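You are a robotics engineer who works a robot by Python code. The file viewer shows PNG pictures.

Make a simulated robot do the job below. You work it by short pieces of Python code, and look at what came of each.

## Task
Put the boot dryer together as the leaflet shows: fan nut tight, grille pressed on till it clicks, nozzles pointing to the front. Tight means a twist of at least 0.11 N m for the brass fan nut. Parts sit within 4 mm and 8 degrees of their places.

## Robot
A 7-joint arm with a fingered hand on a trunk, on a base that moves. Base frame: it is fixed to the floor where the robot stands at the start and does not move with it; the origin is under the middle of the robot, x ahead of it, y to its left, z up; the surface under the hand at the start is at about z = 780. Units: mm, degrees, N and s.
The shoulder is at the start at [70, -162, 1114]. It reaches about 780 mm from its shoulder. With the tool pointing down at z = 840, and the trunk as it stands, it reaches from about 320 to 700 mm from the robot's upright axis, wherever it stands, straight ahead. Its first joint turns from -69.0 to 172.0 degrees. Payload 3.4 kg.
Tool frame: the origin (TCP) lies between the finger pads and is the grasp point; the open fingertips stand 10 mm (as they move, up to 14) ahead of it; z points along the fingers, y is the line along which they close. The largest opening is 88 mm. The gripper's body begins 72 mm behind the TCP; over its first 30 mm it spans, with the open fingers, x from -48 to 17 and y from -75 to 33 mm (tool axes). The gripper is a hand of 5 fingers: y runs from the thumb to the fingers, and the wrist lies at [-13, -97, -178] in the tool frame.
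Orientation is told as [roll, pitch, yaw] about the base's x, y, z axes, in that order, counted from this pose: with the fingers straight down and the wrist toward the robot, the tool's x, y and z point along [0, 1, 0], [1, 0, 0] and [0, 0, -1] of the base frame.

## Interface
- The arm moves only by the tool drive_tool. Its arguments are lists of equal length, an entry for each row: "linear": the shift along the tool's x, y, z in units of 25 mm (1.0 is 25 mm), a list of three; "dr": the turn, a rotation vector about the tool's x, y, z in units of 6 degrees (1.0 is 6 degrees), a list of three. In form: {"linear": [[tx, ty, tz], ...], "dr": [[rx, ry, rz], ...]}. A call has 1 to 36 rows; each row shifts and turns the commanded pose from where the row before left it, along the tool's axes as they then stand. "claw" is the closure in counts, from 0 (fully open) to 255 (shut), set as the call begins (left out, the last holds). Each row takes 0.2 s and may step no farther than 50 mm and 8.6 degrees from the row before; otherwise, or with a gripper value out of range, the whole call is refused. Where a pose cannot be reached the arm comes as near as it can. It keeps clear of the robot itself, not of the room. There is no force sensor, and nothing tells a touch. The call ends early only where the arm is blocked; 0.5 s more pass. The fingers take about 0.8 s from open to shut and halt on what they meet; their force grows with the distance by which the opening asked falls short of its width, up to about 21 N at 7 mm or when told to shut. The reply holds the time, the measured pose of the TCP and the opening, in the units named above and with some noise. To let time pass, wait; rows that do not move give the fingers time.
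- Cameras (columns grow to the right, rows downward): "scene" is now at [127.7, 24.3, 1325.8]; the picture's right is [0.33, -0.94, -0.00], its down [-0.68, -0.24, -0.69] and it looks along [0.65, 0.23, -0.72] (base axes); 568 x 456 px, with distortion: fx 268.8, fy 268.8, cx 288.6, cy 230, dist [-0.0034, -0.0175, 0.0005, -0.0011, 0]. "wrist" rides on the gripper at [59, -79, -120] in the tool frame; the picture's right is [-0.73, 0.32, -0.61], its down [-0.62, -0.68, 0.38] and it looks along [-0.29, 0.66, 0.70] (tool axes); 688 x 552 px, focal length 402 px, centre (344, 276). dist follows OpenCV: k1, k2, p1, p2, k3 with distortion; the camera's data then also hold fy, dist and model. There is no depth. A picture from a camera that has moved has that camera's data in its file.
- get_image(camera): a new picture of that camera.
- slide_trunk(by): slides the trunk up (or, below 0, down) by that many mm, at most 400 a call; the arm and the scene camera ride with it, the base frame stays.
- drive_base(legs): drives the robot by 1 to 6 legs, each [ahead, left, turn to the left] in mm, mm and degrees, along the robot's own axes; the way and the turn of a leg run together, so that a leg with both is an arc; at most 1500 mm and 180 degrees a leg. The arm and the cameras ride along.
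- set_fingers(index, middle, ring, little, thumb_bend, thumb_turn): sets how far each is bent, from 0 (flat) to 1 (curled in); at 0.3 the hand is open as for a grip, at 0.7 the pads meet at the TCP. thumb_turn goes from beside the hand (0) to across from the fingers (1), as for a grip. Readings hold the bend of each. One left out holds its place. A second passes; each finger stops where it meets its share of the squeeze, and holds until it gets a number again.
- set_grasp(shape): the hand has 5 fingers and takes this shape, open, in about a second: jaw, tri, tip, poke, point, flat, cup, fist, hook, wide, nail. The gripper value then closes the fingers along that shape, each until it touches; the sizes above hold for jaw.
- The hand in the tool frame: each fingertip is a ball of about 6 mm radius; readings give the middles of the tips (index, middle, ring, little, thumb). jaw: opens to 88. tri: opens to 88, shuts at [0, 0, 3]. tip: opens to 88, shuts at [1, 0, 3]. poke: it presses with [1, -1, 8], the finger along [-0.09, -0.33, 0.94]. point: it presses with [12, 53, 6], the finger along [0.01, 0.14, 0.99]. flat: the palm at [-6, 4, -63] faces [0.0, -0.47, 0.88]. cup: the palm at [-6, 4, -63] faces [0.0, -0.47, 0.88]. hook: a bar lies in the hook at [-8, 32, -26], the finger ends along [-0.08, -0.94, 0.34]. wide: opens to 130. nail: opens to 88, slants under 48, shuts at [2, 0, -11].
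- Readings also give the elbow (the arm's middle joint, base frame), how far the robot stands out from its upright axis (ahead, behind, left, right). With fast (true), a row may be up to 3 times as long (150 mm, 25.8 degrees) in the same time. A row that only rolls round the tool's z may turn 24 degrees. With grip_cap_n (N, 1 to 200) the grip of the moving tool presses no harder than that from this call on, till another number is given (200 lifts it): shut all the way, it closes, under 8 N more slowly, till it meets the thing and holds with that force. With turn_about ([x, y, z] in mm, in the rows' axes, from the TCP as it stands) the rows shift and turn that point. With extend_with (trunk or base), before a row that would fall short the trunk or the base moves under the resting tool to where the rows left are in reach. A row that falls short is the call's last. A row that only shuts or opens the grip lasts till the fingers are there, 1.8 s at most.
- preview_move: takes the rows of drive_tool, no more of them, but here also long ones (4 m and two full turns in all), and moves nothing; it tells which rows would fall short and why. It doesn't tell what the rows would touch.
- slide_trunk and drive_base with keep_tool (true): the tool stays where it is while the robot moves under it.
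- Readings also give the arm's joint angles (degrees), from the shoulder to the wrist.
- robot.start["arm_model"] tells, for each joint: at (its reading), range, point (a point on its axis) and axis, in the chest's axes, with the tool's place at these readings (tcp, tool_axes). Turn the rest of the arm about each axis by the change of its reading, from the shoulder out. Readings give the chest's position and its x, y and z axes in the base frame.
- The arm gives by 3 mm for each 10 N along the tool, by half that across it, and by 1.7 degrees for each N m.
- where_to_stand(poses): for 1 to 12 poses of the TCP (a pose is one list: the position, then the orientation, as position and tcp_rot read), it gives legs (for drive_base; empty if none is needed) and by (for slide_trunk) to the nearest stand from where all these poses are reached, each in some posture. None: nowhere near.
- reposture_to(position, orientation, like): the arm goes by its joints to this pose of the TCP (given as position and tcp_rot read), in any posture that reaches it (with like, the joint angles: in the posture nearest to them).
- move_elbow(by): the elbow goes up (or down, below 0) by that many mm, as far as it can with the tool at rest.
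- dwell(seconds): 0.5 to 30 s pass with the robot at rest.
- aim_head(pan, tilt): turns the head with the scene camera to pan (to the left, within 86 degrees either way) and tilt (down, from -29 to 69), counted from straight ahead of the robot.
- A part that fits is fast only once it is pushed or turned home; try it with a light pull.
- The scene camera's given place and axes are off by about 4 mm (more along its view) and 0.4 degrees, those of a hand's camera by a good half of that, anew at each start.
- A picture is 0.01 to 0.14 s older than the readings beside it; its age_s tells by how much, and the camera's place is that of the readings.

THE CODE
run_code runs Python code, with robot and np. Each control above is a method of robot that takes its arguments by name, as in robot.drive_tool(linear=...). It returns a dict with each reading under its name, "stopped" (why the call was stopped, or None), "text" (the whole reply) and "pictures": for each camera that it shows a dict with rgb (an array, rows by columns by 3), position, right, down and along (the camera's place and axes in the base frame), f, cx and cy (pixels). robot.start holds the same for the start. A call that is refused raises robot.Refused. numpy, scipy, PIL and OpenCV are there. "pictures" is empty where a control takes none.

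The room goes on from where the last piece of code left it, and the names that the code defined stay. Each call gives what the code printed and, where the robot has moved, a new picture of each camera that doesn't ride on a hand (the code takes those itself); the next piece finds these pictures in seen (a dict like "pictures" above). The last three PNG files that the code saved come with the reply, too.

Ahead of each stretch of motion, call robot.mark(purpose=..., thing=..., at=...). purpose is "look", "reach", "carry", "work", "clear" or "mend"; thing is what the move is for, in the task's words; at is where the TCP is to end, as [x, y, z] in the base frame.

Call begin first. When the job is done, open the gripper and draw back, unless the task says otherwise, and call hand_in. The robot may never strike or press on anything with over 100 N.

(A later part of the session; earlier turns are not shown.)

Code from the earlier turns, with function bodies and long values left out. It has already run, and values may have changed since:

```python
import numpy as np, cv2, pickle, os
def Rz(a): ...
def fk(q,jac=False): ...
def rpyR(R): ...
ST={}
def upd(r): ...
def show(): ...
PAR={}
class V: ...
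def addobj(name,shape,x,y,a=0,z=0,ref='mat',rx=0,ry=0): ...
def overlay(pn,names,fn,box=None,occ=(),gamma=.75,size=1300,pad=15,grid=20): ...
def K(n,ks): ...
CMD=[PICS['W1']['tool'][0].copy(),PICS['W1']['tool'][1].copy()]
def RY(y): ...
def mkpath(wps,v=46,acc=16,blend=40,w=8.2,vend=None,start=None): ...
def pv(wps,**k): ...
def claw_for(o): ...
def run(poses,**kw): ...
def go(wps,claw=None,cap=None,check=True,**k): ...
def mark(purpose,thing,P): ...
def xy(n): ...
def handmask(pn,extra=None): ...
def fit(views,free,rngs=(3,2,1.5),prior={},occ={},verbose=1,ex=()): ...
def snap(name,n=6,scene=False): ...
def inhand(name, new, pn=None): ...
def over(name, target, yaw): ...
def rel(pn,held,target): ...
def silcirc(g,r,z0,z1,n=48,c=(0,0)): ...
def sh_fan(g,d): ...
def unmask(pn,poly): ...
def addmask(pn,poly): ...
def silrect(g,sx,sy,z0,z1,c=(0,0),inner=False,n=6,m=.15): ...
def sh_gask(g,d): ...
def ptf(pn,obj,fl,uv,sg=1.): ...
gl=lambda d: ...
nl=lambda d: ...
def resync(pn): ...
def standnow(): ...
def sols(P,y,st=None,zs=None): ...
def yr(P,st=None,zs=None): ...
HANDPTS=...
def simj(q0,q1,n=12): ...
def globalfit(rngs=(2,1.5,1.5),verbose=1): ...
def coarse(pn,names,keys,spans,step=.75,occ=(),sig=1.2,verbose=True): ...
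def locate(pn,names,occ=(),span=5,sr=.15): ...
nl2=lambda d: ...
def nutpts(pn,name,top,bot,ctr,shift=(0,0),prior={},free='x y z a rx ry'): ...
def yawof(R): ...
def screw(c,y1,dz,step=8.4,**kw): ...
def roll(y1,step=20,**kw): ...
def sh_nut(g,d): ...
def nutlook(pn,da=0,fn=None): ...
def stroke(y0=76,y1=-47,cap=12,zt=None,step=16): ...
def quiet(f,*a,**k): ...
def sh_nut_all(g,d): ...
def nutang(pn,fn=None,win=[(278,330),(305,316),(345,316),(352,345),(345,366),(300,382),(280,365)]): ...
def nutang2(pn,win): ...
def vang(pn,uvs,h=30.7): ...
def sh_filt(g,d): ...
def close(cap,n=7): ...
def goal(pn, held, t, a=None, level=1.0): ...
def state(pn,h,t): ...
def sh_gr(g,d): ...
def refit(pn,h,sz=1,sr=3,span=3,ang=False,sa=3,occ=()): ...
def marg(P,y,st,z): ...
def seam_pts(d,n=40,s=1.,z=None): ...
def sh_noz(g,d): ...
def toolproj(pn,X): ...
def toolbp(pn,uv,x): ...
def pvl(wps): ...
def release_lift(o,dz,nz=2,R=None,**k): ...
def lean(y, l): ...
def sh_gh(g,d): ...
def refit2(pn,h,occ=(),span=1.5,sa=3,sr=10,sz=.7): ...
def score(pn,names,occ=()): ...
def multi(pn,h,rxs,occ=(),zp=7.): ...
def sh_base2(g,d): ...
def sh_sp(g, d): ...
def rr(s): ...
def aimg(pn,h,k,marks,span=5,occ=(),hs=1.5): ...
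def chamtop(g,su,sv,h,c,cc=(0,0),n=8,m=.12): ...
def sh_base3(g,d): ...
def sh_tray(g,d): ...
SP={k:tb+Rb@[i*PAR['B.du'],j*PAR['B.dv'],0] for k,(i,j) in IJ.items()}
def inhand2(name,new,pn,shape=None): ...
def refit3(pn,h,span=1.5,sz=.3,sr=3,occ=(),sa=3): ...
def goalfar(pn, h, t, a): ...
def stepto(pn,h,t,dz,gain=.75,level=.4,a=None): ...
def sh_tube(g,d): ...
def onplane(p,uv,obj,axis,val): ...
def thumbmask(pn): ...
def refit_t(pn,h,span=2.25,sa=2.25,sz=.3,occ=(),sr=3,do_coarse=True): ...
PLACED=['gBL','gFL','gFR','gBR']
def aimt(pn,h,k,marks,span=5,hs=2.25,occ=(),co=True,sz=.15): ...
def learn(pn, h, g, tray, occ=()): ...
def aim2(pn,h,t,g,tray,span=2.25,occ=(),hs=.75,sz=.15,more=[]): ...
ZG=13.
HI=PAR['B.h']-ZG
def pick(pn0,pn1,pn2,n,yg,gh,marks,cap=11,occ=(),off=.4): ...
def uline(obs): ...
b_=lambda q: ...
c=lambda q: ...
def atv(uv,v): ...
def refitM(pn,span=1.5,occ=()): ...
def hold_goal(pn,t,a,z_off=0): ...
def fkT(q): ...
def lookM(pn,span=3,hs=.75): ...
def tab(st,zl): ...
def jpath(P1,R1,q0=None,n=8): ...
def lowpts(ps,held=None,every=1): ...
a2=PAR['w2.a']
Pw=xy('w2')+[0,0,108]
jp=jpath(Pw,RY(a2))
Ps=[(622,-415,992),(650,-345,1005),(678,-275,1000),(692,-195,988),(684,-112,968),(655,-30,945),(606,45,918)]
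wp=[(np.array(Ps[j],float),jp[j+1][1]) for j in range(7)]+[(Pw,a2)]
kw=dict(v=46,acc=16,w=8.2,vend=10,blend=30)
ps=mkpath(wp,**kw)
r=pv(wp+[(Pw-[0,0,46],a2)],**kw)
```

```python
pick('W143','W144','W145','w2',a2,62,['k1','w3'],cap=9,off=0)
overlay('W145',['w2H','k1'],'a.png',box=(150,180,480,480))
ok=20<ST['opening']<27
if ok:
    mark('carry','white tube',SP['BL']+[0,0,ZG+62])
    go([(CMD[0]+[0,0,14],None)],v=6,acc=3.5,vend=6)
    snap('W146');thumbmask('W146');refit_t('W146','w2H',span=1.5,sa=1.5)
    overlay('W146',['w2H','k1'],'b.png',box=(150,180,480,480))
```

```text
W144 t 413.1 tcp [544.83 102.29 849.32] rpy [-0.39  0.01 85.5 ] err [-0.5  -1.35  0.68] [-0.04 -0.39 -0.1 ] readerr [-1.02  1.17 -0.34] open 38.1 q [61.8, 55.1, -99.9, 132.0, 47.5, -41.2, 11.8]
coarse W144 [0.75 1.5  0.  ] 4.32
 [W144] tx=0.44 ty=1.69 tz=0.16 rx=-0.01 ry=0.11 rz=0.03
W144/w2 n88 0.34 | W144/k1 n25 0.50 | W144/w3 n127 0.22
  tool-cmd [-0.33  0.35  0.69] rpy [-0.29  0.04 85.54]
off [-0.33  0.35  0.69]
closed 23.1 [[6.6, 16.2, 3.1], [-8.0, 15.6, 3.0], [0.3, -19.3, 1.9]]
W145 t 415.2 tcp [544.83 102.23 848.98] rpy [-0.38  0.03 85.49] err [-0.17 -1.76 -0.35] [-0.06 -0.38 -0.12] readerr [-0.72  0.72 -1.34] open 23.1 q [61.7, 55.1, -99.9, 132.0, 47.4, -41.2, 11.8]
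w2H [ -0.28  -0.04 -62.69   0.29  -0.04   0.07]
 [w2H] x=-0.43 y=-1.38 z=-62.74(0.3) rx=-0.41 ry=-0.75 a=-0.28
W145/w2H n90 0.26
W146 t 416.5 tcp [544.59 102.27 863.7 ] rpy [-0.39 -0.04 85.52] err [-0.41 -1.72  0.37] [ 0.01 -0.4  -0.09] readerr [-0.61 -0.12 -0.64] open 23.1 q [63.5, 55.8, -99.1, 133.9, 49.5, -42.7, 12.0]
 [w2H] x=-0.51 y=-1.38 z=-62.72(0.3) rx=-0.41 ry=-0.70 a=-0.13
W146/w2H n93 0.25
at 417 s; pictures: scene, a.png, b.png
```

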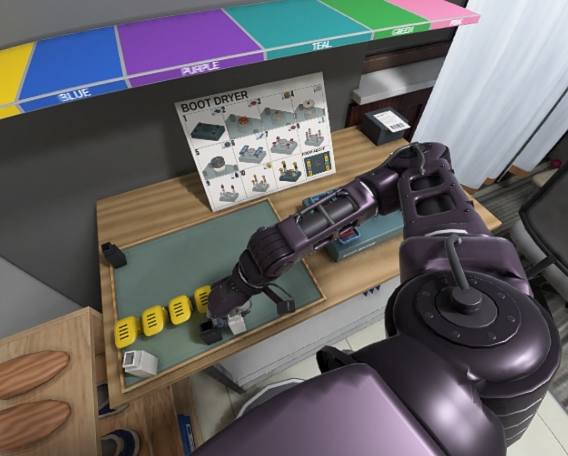

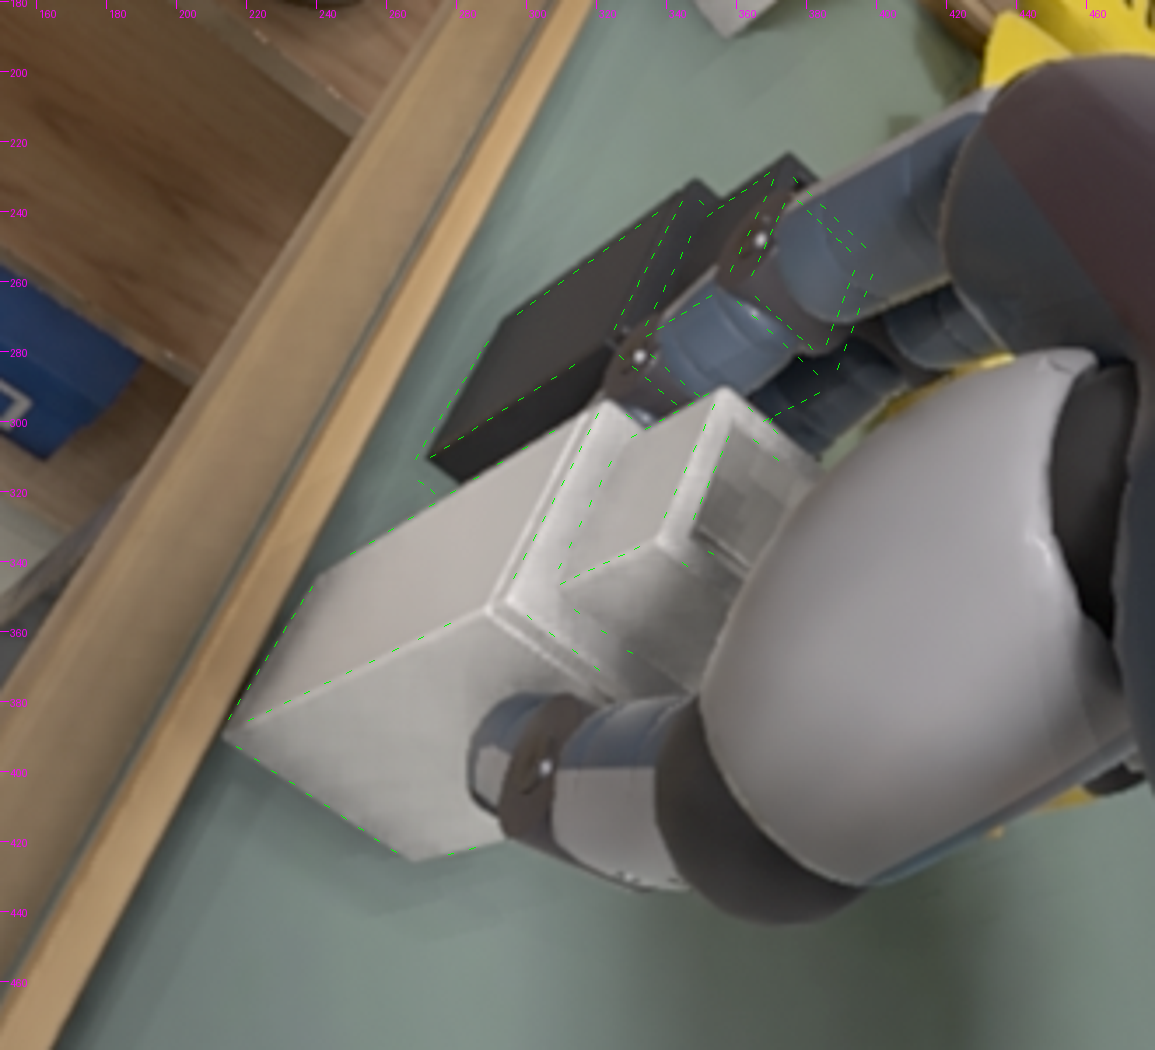

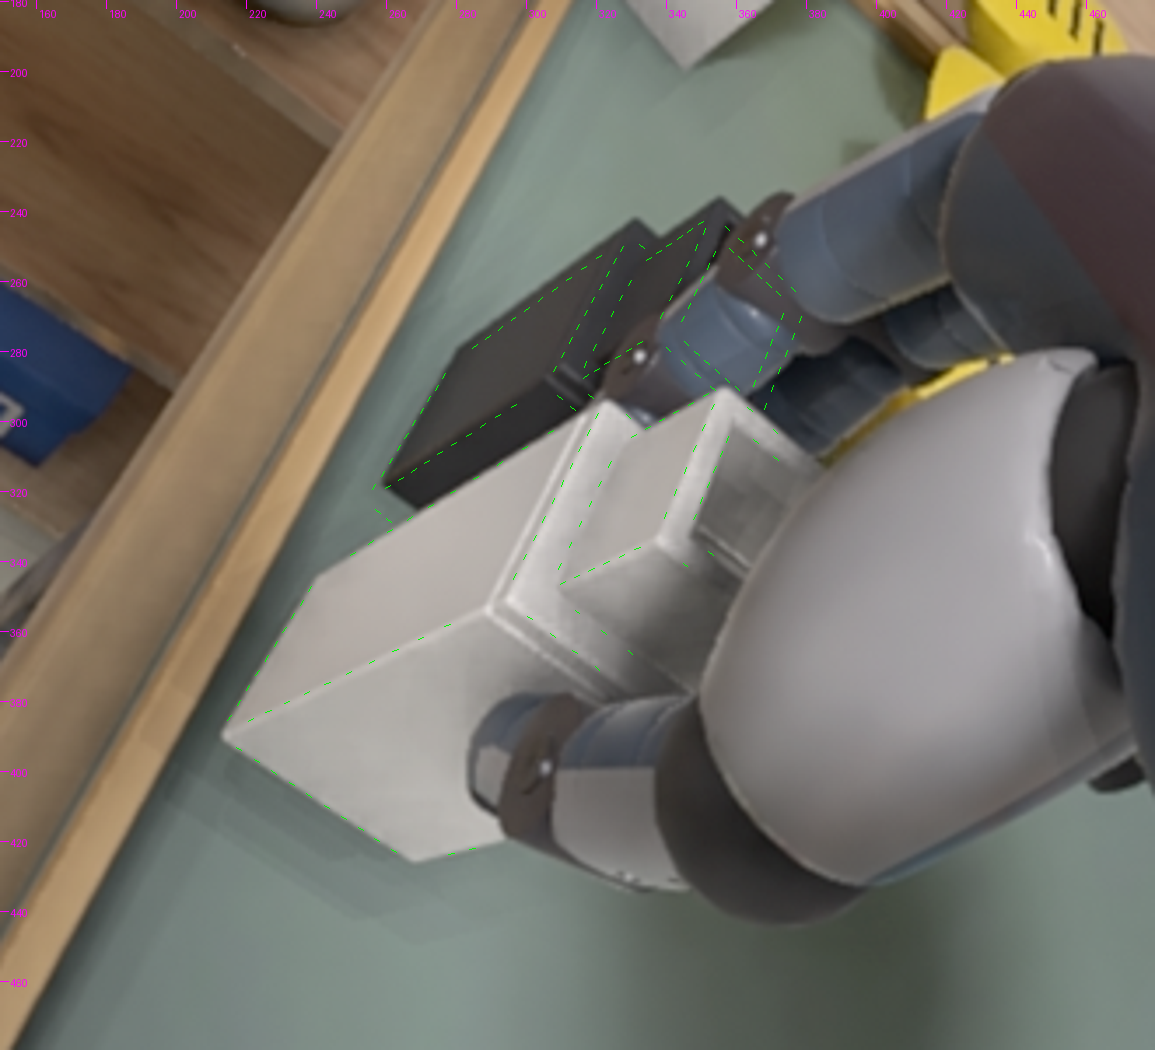

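```python
k1old=[PAR[k] for k in K('k1','x y a')]
fit({'W143':['k1']},K('k1','x y a'),rngs=(2,1.5),occ={'W143':['w2']})
handmask('W146');locate('W146',['w3'],span=2.25,occ=['w2H'])
coarse('W146',['k1'],K('k1','x y a'),[3,4,6],step=[.75,.75,2],occ=['w2H']);fit({'W146':['k1']},K('k1','x y a'),rngs=(2,1.5),occ={'W146':['w2H']})
resync('W146')
tBL=SP['BL']+[0,0,ZG]
P,R=goalfar('W146','w2H',tBL+[0,0,HI+25],PAR['base.a']);print(P,rpyR(R))
wp=[((556,78,892),84),((650,-10,945),62),((730,-140,975),22),(P+[0,0,12],R),(P,R)]
kw=dict(v=42,acc=13,vend=9,blend=35)
r=pv(wp,**kw)
if 'every row' in r['text']:
    go(wp,**kw);snap('W147');pn='W147'
    overlay(pn,['w2H','base','grS','tAS','gBL','gFL'],'a.png',box=(0,0,688,552))
```

```text
[k1] x=551.26 y=153.40 a=-4.80(0.3)
W143/k1 n72 0.29
coarse W146 [ 0.75  0.75 -0.75] 5.64
 [W146] tx=0.84(0.7) ty=1.75(0.6) tz=-1.23(0.6) rx=0.07 ry=0.01 rz=-0.02
W146/w3 n126 0.17
  tool-cmd [ 0.43  0.15 -0.79] rpy [-0.38 -0.11 85.5 ]
coarse W146 [0.  3.5 2. ] 4.32
 [k1] x=551.91 y=158.92 a=-3.12
W146/k1 n40 0.07
[ 747.43 -220.96  956.34] [0.41 0.7  0.07]
16 rows: every row is in reach
fingertips at the last pose, as now bent (base frame): [[790.0, -32.0, 955.0], [793.0, -46.0, 955.0], [777.0, -64.0, 1012.0], [778.0, -73.0, 1016.0], [758.0, -47.0, 956.0]]
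W147 t 420.4 tcp [ 745.69 -221.14  958.44] rpy [0.47 0.53 0.07] err [-1.74 -0.18  2.09] [ 0.06 -0.18 -0.  ] readerr [-3.07 -1.3   1.06] open 23.9 q [73.7, 88.9, -85.8, 108.4, 62.1, -48.7, 42.1]
at 420 s; pictures: scene, a.png
```

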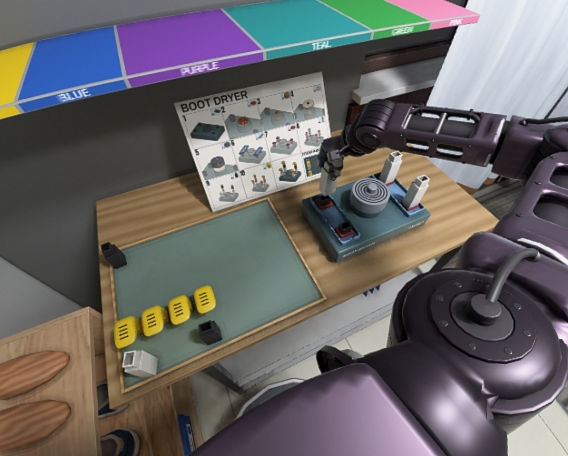

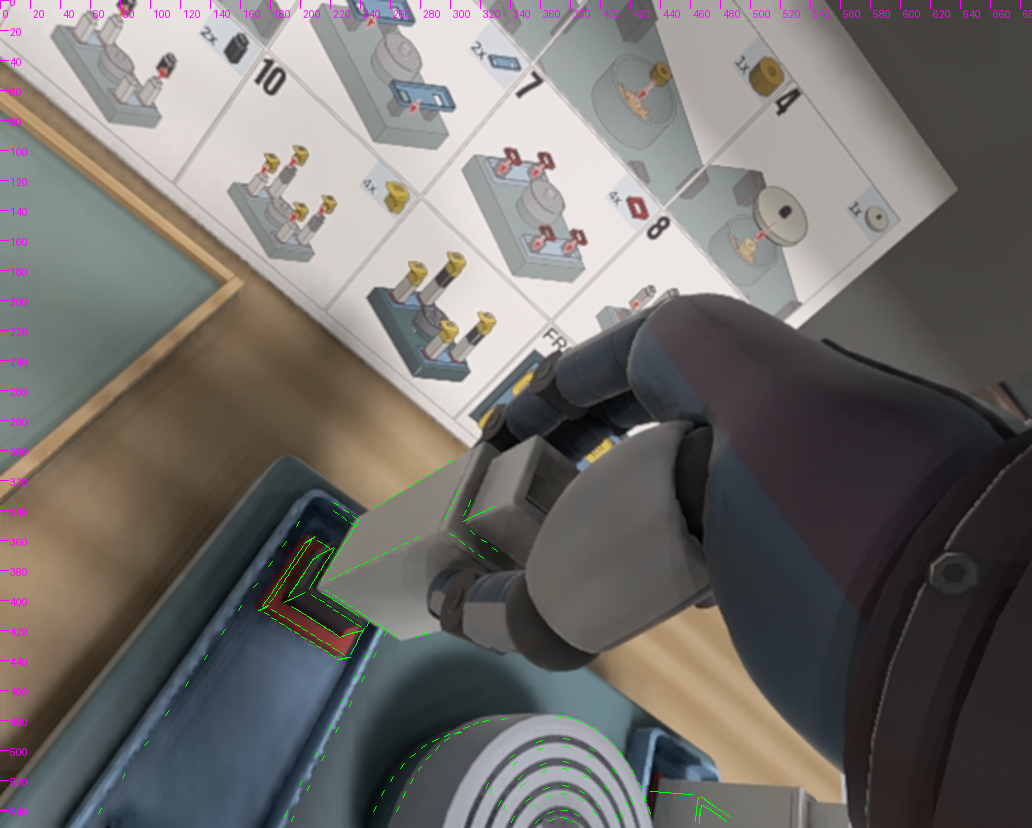

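```python
t=aimt('W147','w2H','BL',['base','grS','tAS','gBL'],hs=.75)
learn('W147','w2H','gBL','tAS')
overlay('W147',['w2H','base','grS','tAS','gBL','sBL'],'a.png',box=(100,280,440,552),occ=PLACED)
```

```text
[w2H] x=-1.57 y=-0.57 z=-62.70 rx=0.70 ry=0.70 a=1.85
W147/w2H n89 0.23
coarse W147 [-0.5 -2.  -0.5] 5.44
 [W147] tx=0.19(0.5) ty=-1.18(0.4) tz=-0.99(0.3) rx=-0.09 ry=-0.14 rz=-0.42
W147/base n31 0.36 | W147/grS n75 0.26 | W147/tAS n21 0.65 | W147/gBL n75 0.47
  tool-cmd [-1.68 -2.11  1.38] rpy [ 0.38  0.38 -0.35]
 [sBL] x=52.30 y=104.76
W147/sBL n42 0.36
  spigot shift 0.49 0.0
  to target [  2.89   1.33 -46.38] tilt/yaw [1.11 1.05 1.51] tips 
 [gBL] x=52.14 y=104.52 z=3.64(0.3) a=0.39(0.3) [tAS] x=-1.21(0.3) y=104.73 a=-0.09 [grL] x=0.21 y=0.03 z=25.86(0.3)
W147/gBL n70 0.26 | W147/tAS n29 0.75 | W147/grL n75 0.22
at 420 s; pictures: a.png
```

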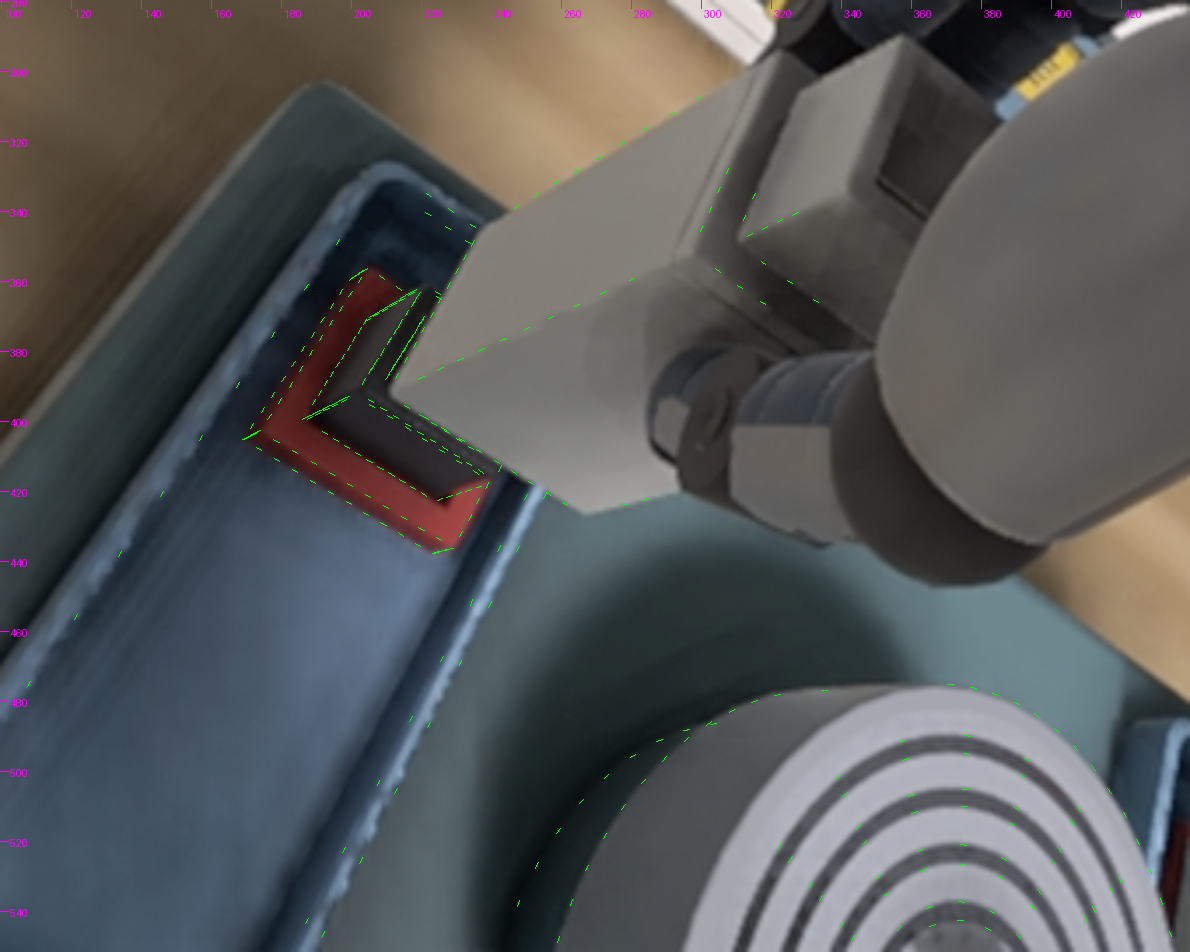

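```python
P,R=stepto('W147','w2H',t,HI+3,gain=.8,level=.6)
go([(P+[0,0,6],R),(P,R)],v=9,acc=6,vend=3,blend=4)
snap('W148');aim2('W148','w2H',t,'gBL','tAS',more=['sBL'])
overlay('W148',['w2H','grL','tAS','gBL','sBL'],'a.png',box=(100,280,440,552),occ=PLACED+['base'])
```

```text
W148 t 422.0 tcp [ 745.98 -220.3   933.84] rpy [-0.32 -0.13 -1.54] err [-3.08 -1.09  0.89] [-0.08 -0.19 -0.05] readerr [-3.05 -0.04  1.05] open 24.3 q [70.9, 87.4, -87.5, 108.4, 55.4, -46.4, 48.8]
 [w2H] x=-1.55 y=-0.85 z=-62.68 rx=0.41 ry=0.48 a=-0.13
W148/w2H n95 0.23
coarse W148 [0.75 0.   1.5 ] 5.7
 [W148] tx=0.97(0.4) ty=0.05(0.4) tz=0.90(0.3) rx=-0.04 ry=-0.08 rz=-0.24
W148/gBL n91 0.24 | W148/tAS n24 0.57 | W148/grL n68 0.32 | W148/sBL n8 0.54
  tool-cmd [-2.2  -1.44  1.94] rpy [-0.35 -0.21 -1.79]
  to target [  1.15  -0.04 -23.55] tilt/yaw [ 0.06  0.27 -1.92] tips
at 422 s; pictures: scene, a.png
```

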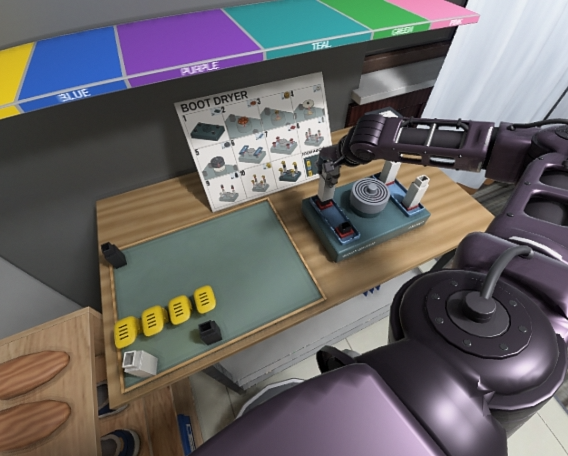

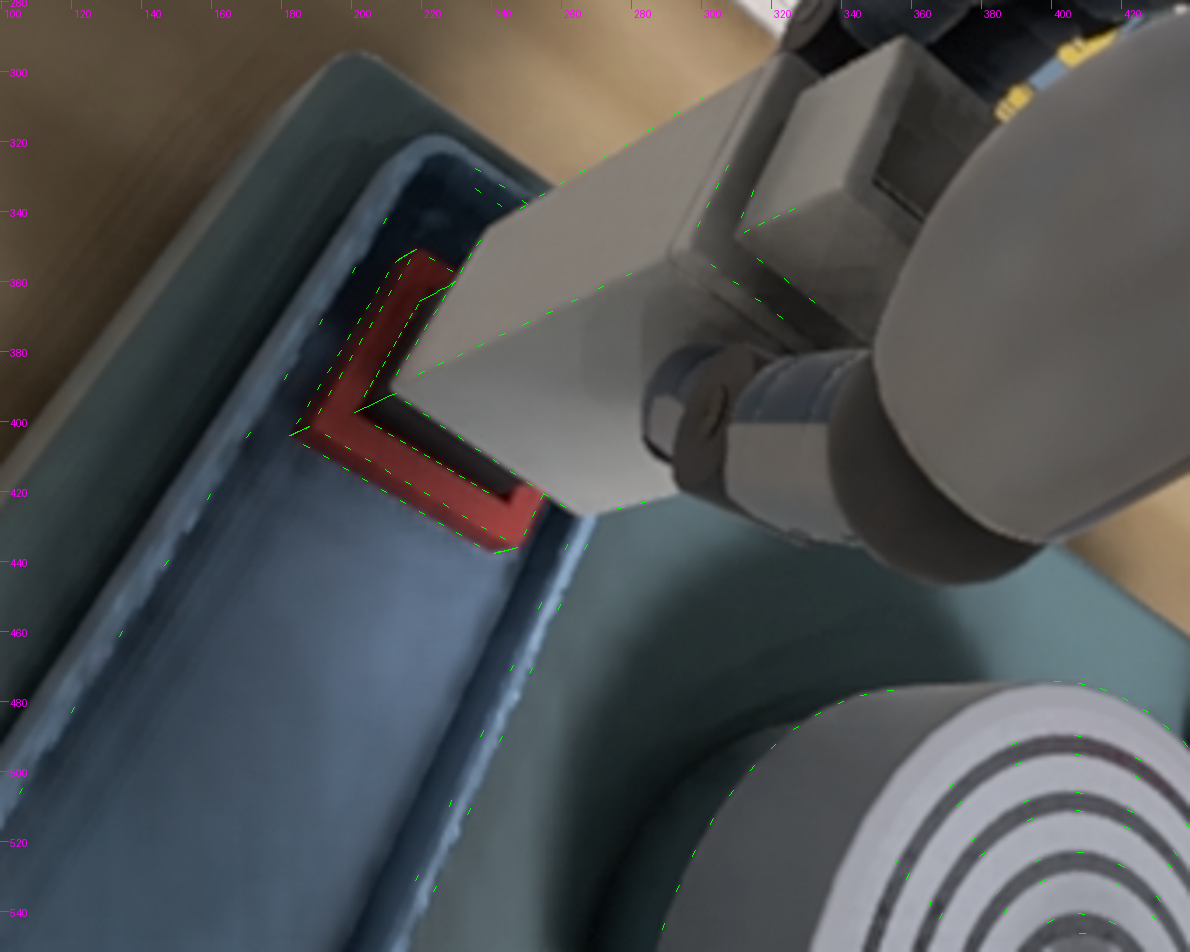

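```python
def insert1(pn,h,t,dz,gain=.85,level=.4,a=None):
    P,R=stepto(pn,h,t,dz,gain=gain,level=level,a=a);z0=CMD[0][2]
    return run([(np.r_[P[:2],z0-.3],R),(np.r_[P[:2],z0-1],R)]+[(np.r_[P[:2],z],R) for z in np.linspace(z0-2.3,P[2],4)])
insert1('W148','w2H',t,HI-3.5)
snap('W149');aim2('W149','w2H',t,'gBL','tAS',span=1.5)
overlay('W149',['w2H','grL','tAS','gBL','sBL'],'a.png',box=(100,280,440,552),occ=PLACED+['base'])
```

```text
W149 t 423.4 tcp [ 748.74 -219.97  929.03] rpy [-0.23 -0.26  0.  ] err [-1.14 -0.79  3.16] [ 0.04 -0.21 -0.35] readerr [-2.03 -0.93  3.43] open 23.9 q [70.1, 87.0, -87.9, 107.0, 55.9, -44.3, 46.9]
 [w2H] x=-1.51 y=-0.85 z=-62.67 rx=0.81 ry=0.40 a=1.12
W149/w2H n93 0.21
coarse W149 [-0.75 -0.75  0.  ] 5.61
 [W149] tx=-0.16(0.4) ty=-1.33(0.3) tz=-1.35(0.3) rx=-0.01 ry=-0.05 rz=-0.18
W149/gBL n76 0.23 | W149/tAS n21 0.65 | W149/grL n56 0.35
  tool-cmd [-1.37 -2.38  1.89] rpy [-0.24 -0.31 -0.17]
  to target [ -0.68   0.78 -16.43] tilt/yaw [0.57 0.08 0.95] tips
at 423 s; pictures: scene, a.png
```

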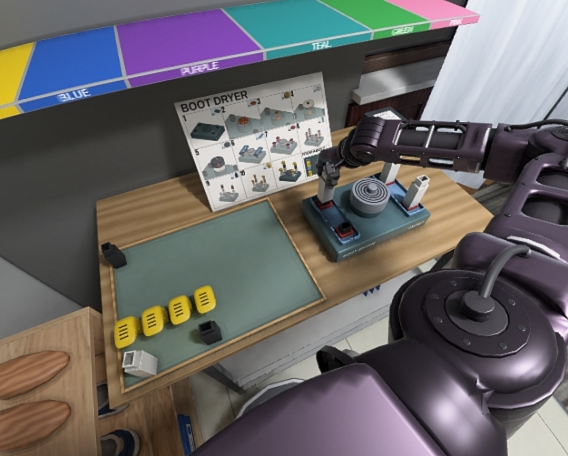

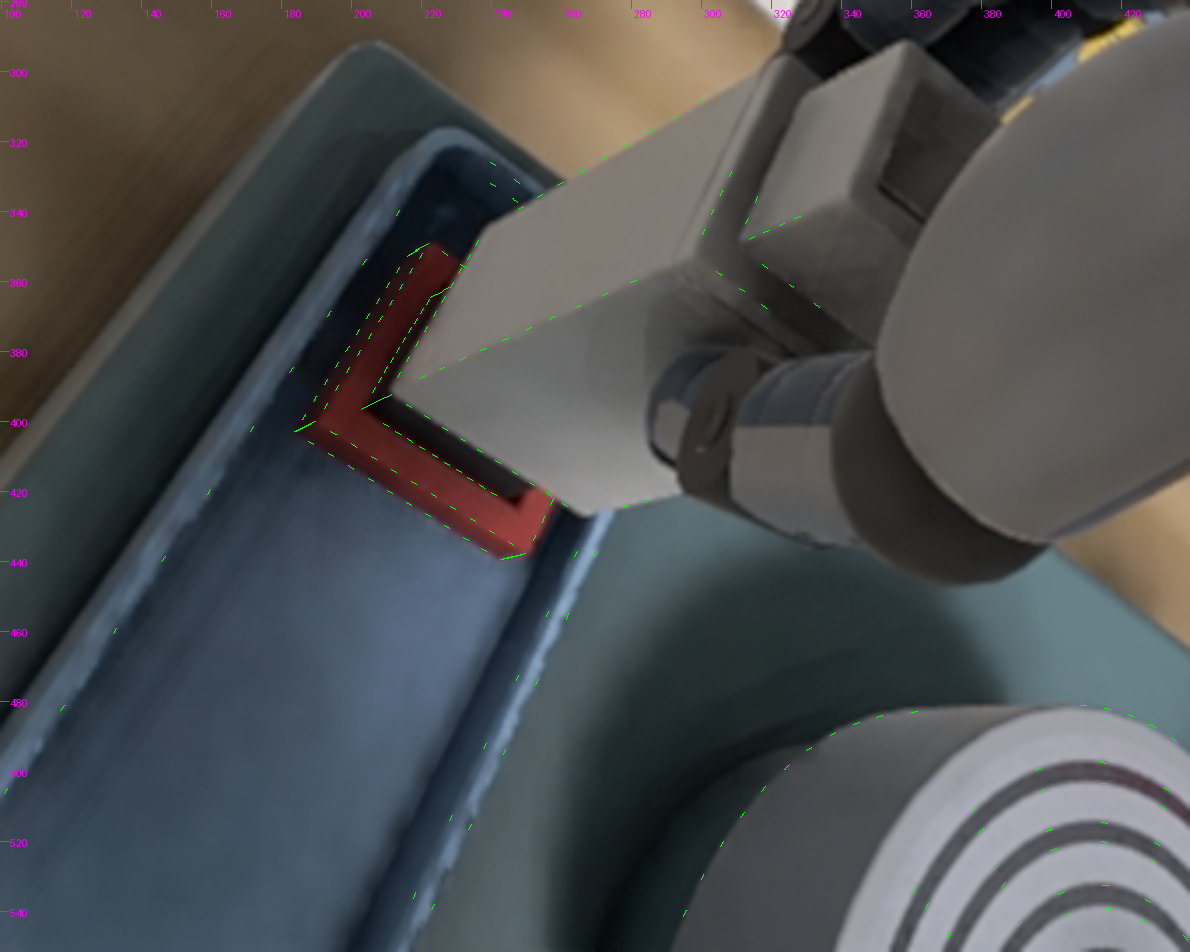

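```python
go([(CMD[0]+[-.6,.6,-4],None)],v=1.5,acc=1.5)
snap('W150');aim2('W150','w2H',t,'gBL','tAS',span=2.25)
overlay('W150',['w2H','grL','tAS','gBL','sBL'],'a.png',box=(100,280,440,552),occ=PLACED+['base'])
```

```text
W150 t 424.9 tcp [ 748.58 -220.5   923.97] rpy [-0.3 -0.1  0.1] err [-0.69 -1.92  2.1 ] [-0.03 -0.05 -0.26] readerr [-2.38 -1.2   1.33] open 23.9 q [69.6, 86.8, -88.2, 107.0, 55.1, -43.7, 47.6]
 [w2H] x=-1.52 y=-1.12 z=-62.66 rx=0.54 ry=0.41 a=1.23
W150/w2H n93 0.20
coarse W150 [-0.75  0.   -0.75] 5.6
 [W150] tx=-0.70(0.4) ty=0.30(0.4) tz=-0.60(0.3) rx=0.02 ry=-0.09 rz=-0.30
W150/gBL n72 0.25 | W150/tAS n23 0.82 | W150/grL n56 0.33
  tool-cmd [-1.52 -1.99  1.6 ] rpy [-0.28 -0.18 -0.2 ]
  to target [  0.23   0.1  -12.15] tilt/yaw [0.27 0.22 1.03] tips
at 425 s; pictures: scene, a.png
```

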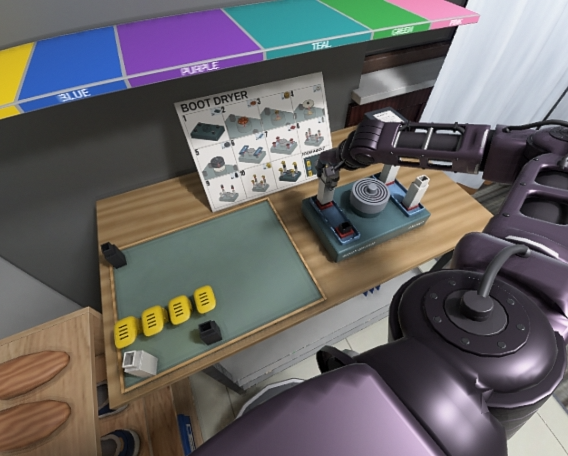

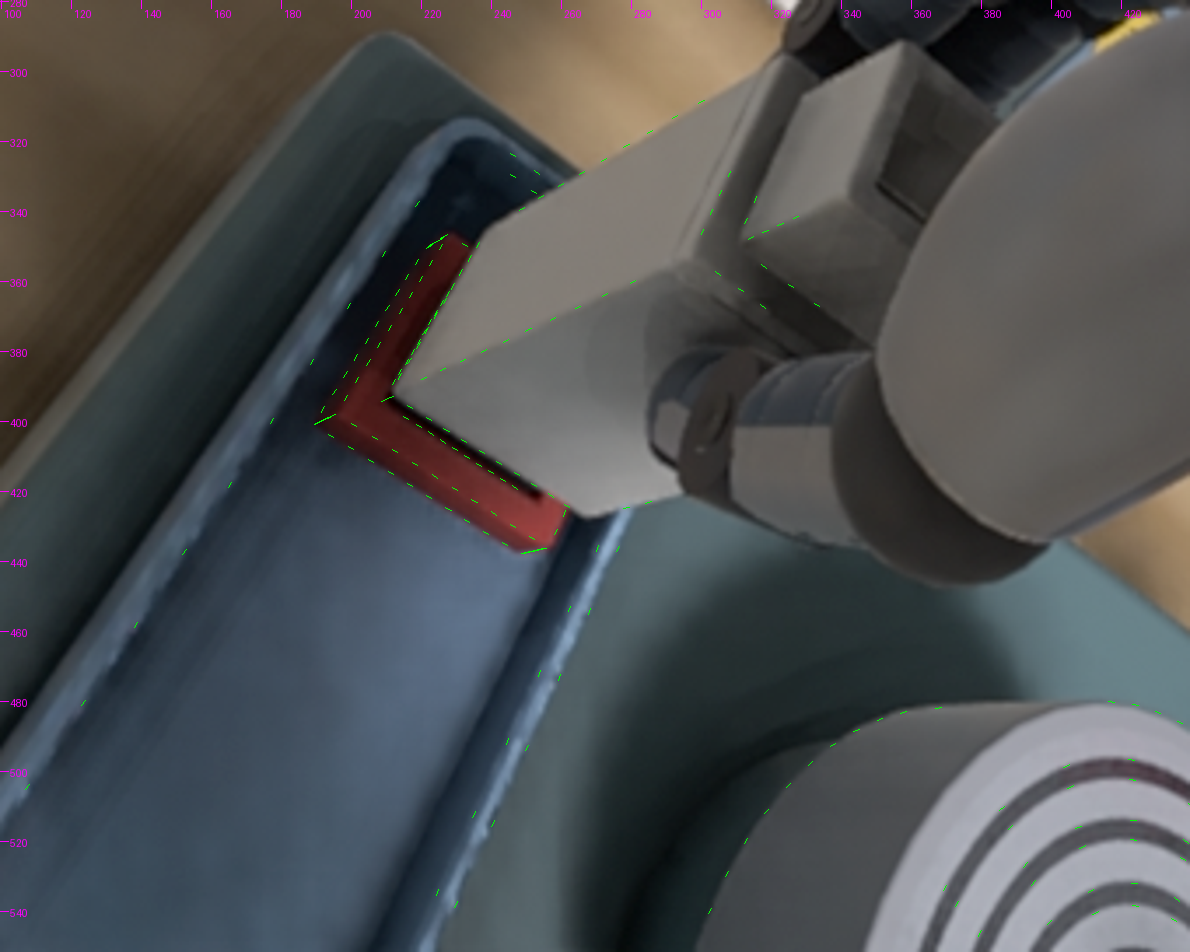

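```python
go([(CMD[0]+[0,0,-14.7],None)],v=6,acc=4,vend=2.5)
snap('W151');aim2('W151','w2H',t,'gBL','tAS',span=2.25)
overlay('W151',['w2H','grL','tAS','gBL'],'a.png',box=(100,280,440,552),occ=PLACED+['base'])
```

```text
W151 t 426.0 tcp [ 746.63 -219.73  910.75] rpy [-0.29 -0.23  0.17] err [-2.65 -1.15  3.58] [-0.02 -0.18 -0.18] readerr [-1.57 -1.7   3.63] open 23.9 q [68.0, 86.0, -88.9, 106.0, 53.0, -41.8, 49.4]
 [w2H] x=-1.25 y=-1.31 z=-62.62 rx=0.60 ry=0.50 a=1.15
W151/w2H n91 0.19
coarse W151 [ 0.75 -0.75  0.  ] 5.29
 [W151] tx=0.94(0.4) ty=-0.79(0.3) tz=-0.08(0.3) rx=0.04 ry=-0.15 rz=-0.29
W151/gBL n39 0.22 | W151/tAS n21 0.38 | W151/grL n54 0.41
  tool-cmd [-1.69 -2.26  3.68] rpy [-0.25 -0.38 -0.12]
  to target [-0.1   0.54  0.44] tilt/yaw [0.35 0.11 1.03] tips
at 426 s; pictures: scene, a.png
```

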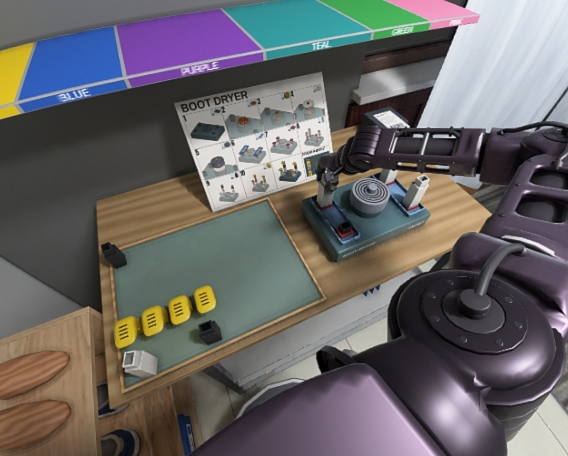

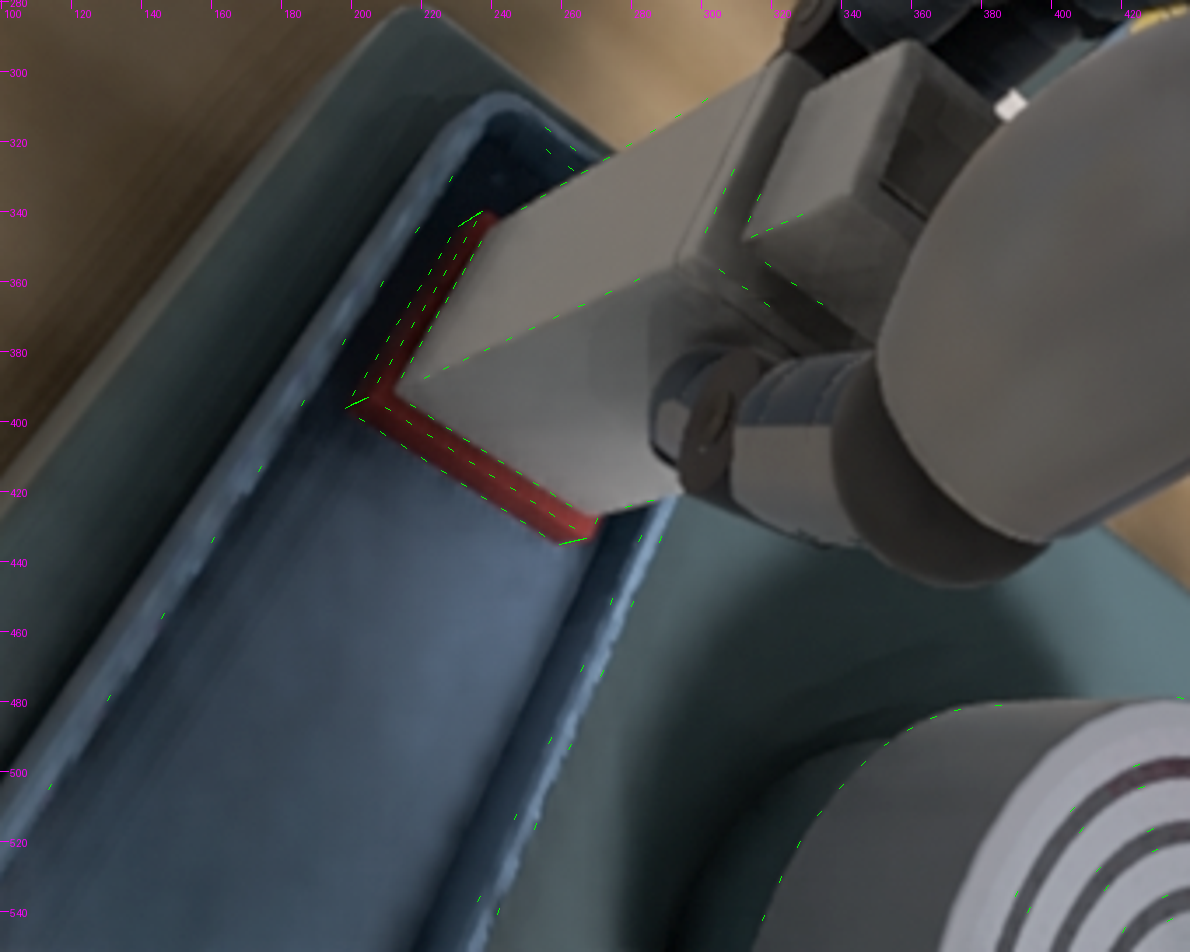

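```python
addobj('wBL','Wt',PAR['B.du'],PAR['B.dv'],0,ZG,ref='base');PLACED.append('wBL')
mark('clear','white tube',CMD[0]+[0,0,52])
release_lift(38,52,nz=2,v=30,acc=12,vend=22)
snap('W152');pn='W152';handmask(pn);locate(pn,['gBL','tAS','grL','wBR'],occ=['wBL','base'],span=2.25);resync(pn)
fit({pn:['wBL']},K('wBL','x y a rx ry'),rngs=(2.5,1.5),prior={'wBL.x':(51.8,.5),'wBL.y':(104.7,.5)})
overlay(pn,['wBL','grL','tAS','gBL','wBR'],'b.png',box=(100,250,560,552),occ=['base'])
a3=PAR['w3.a'];Pw=xy('w3')+[0,0,108]
wp=[((715,-120,968),22),((640,100,945),60),(Pw+[12,-25,14],a3),(Pw,a3)]
kw=dict(v=46,acc=16,vend=10,blend=40)
r=pv(wp+[(Pw-[0,0,46],a3)],**kw)
if 'every row' in r['text']:
    mark('reach','white tube',xy('w3')+[0,0,62])
    go(wp,**kw);snap('W153');pn='W153'
    locate(pn,['w3','n4'],span=4)
    overlay(pn,['w3','n4'],'a.png',box=(0,0,688,552))
```

```text
W152 t 428.3 tcp [ 747.17 -219.98  961.51] rpy [-0.27 -0.21  0.08] err [-2.1  -1.4   2.34] [ 0.   -0.16 -0.28] readerr [-2.38 -1.2   1.43] open 38.3 q [72.2, 88.6, -83.7, 109.1, 60.6, -49.6, 43.2]
coarse W152 [0. 0. 0.] 5.72
 [W152] tx=0.01(0.5) ty=-0.37 tz=-0.69(0.3) rx=-0.00 ry=-0.14 rz=-0.06
W152/gBL n54 0.26 | W152/tAS n23 0.51 | W152/grL n64 0.42 | W152/wBR n32 0.27
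  tool-cmd [-1.85 -1.86  1.85] rpy [-0.27 -0.36  0.02]
 [wBL] x=52.09 y=104.56 a=0.76 rx=0.33 ry=0.07
W152/wBL n115 0.22
17 rows: every row is in reach
fingertips at the last pose, as now bent (base frame): [[457.0, 441.0, 843.0], [472.0, 440.0, 843.0], [484.0, 409.0, 893.0], [493.0, 407.0, 898.0], [464.0, 389.0, 844.0]]
W153 t 431.8 tcp [549.11 296.34 892.78] rpy [-0.24  0.37 73.78] err [ 2.57  0.95 -1.87] [-0.42 -0.13 -0.07] readerr [ 3.06  1.22 -3.44] open 38.3 q [65.4, 16.4, -92.2, 117.0, 40.8, -64.4, 42.7]
coarse W153 [-0.25 -1.    1.25] 4.98
 [W153] tx=0.32(0.4) ty=-0.40(0.4) tz=-0.20(0.3) rx=0.02 ry=0.01 rz=0.05
W153/w3 n119 0.24
  tool-cmd [ 2.82  0.65 -2.06] rpy [-0.23  0.36 73.83]
at 432 s; pictures: scene, b.png, a.png
```

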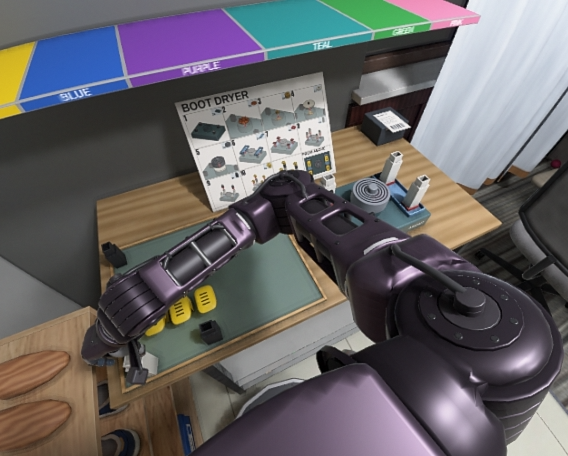

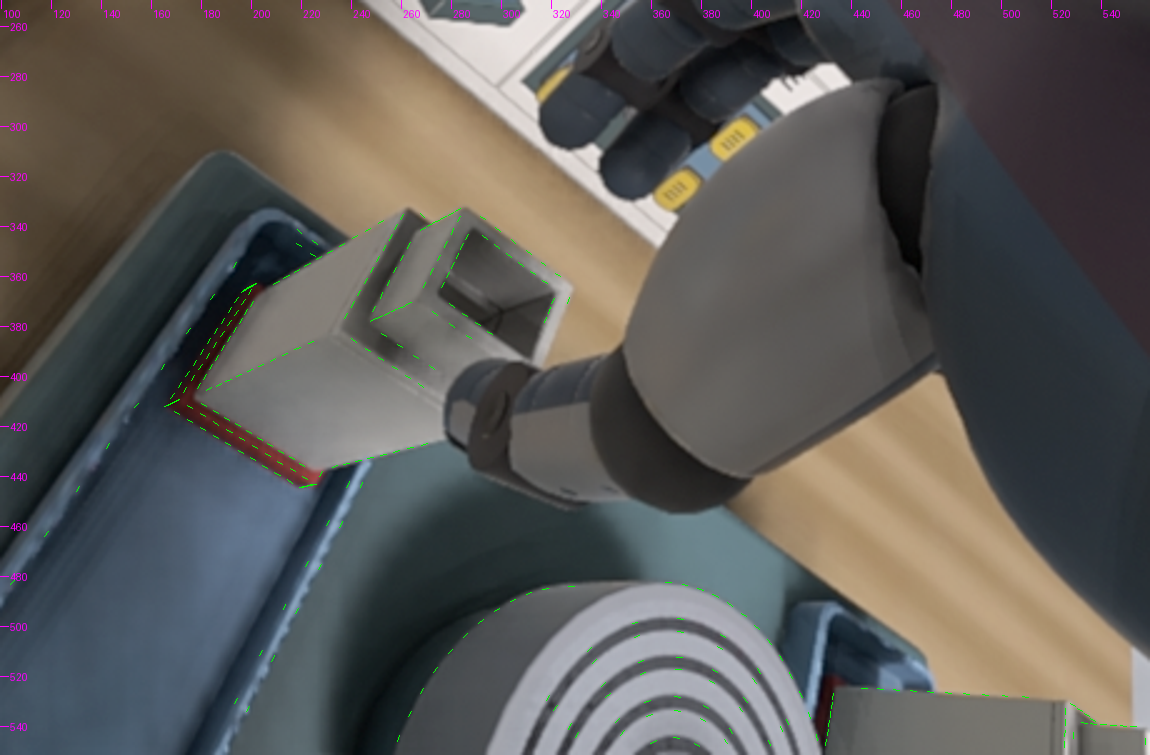

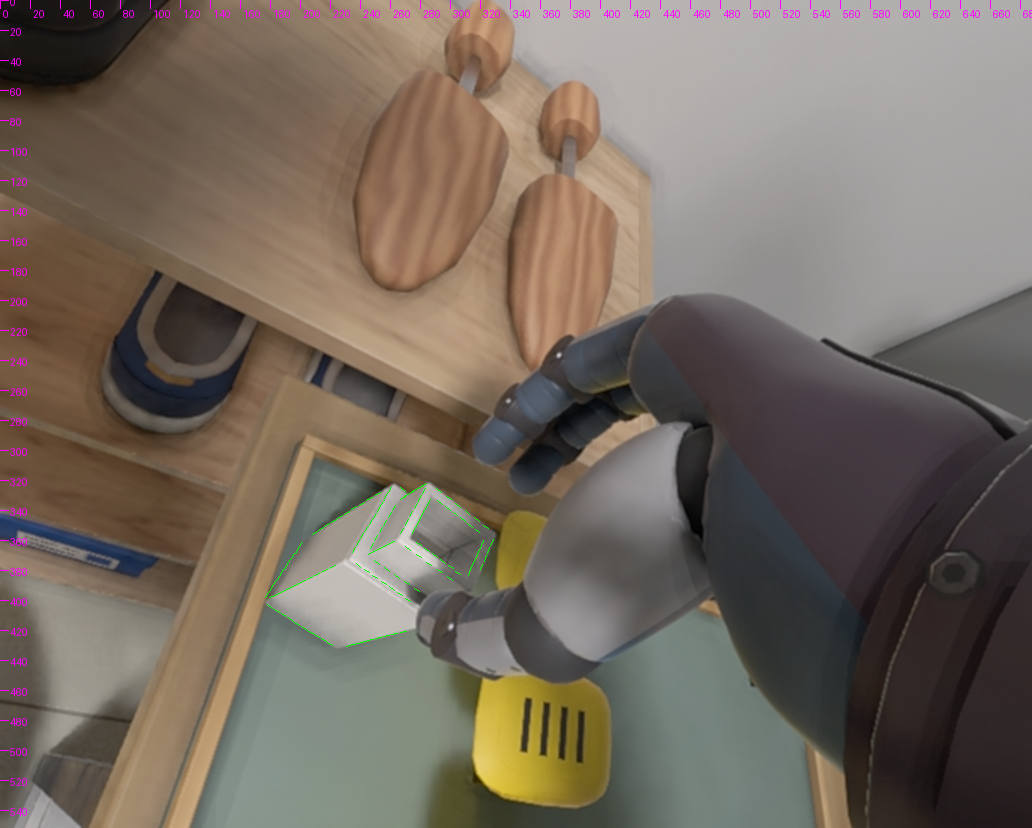

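```python
pick('W153','W154','W155','w3',a3,62,['n3'],cap=9,off=.2)
ok=20<ST['opening']<27
if ok:
    mark('carry','white tube',SP['FL']+[0,0,ZG+62])
    go([(CMD[0]+[0,0,14],None)],v=6,acc=3.5,vend=6)
    snap('W156');thumbmask('W156');refit_t('W156','w3H',span=1.5,sa=1.5)
    overlay('W156',['w3H'],'b.png',box=(150,180,480,552))
```

```text
W154 t 433.0 tcp [545.41 297.63 849.26] rpy [-0.23  0.23 73.77] err [-1.18  2.05  0.62] [-0.28 -0.16 -0.07] readerr [-1.48  2.5  -1.14] open 38.3 q [60.5, 16.1, -95.6, 112.7, 34.7, -60.0, 42.3]
coarse W154 [-0.75 -0.75 -2.25] 4.98
 [W154] tx=-0.55 ty=-0.76 tz=-2.04 rx=0.09 ry=0.07 rz=-0.09
W154/w3 n72 0.28 | W154/n3 n54 0.32
  tool-cmd [-1.79  1.35 -1.43] rpy [-0.15  0.16 73.69]
off [-1.79  1.35 -1.43]
closed 22.5 [[7.0, 16.0, 2.7], [-8.3, 15.7, 3.3], [0.5, -19.2, 1.9]]
W155 t 434.9 tcp [545.52 294.67 848.42] rpy [-0.16  0.28 73.82] err [-0.72 -1.18  1.21] [-0.31 -0.08 -0.03] readerr [-0.7  -0.74 -0.52] open 22.5 q [60.5, 16.5, -95.6, 112.8, 34.8, -59.8, 42.1]
w3H [ -0.82  -1.94 -60.58   0.15  -0.16   0.16]
 [w3H] x=-1.60 y=-0.82 z=-60.75(0.3) rx=0.25 ry=-0.21 a=-2.68
W155/w3H n73 0.19
W156 t 436.1 tcp [545.91 293.95 862.83] rpy [-0.13  0.31 73.87] err [-0.33 -1.9   1.61] [-0.34 -0.03  0.02] readerr [-0.07 -0.69  0.78] open 22.1 q [61.9, 16.6, -94.5, 114.6, 36.5, -61.5, 42.3]
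 [w3H] x=-1.52 y=-0.70 z=-60.96(0.3) rx=0.67 ry=-0.16 a=-1.95
W156/w3H n85 0.21
at 436 s; pictures: scene, b.png
```

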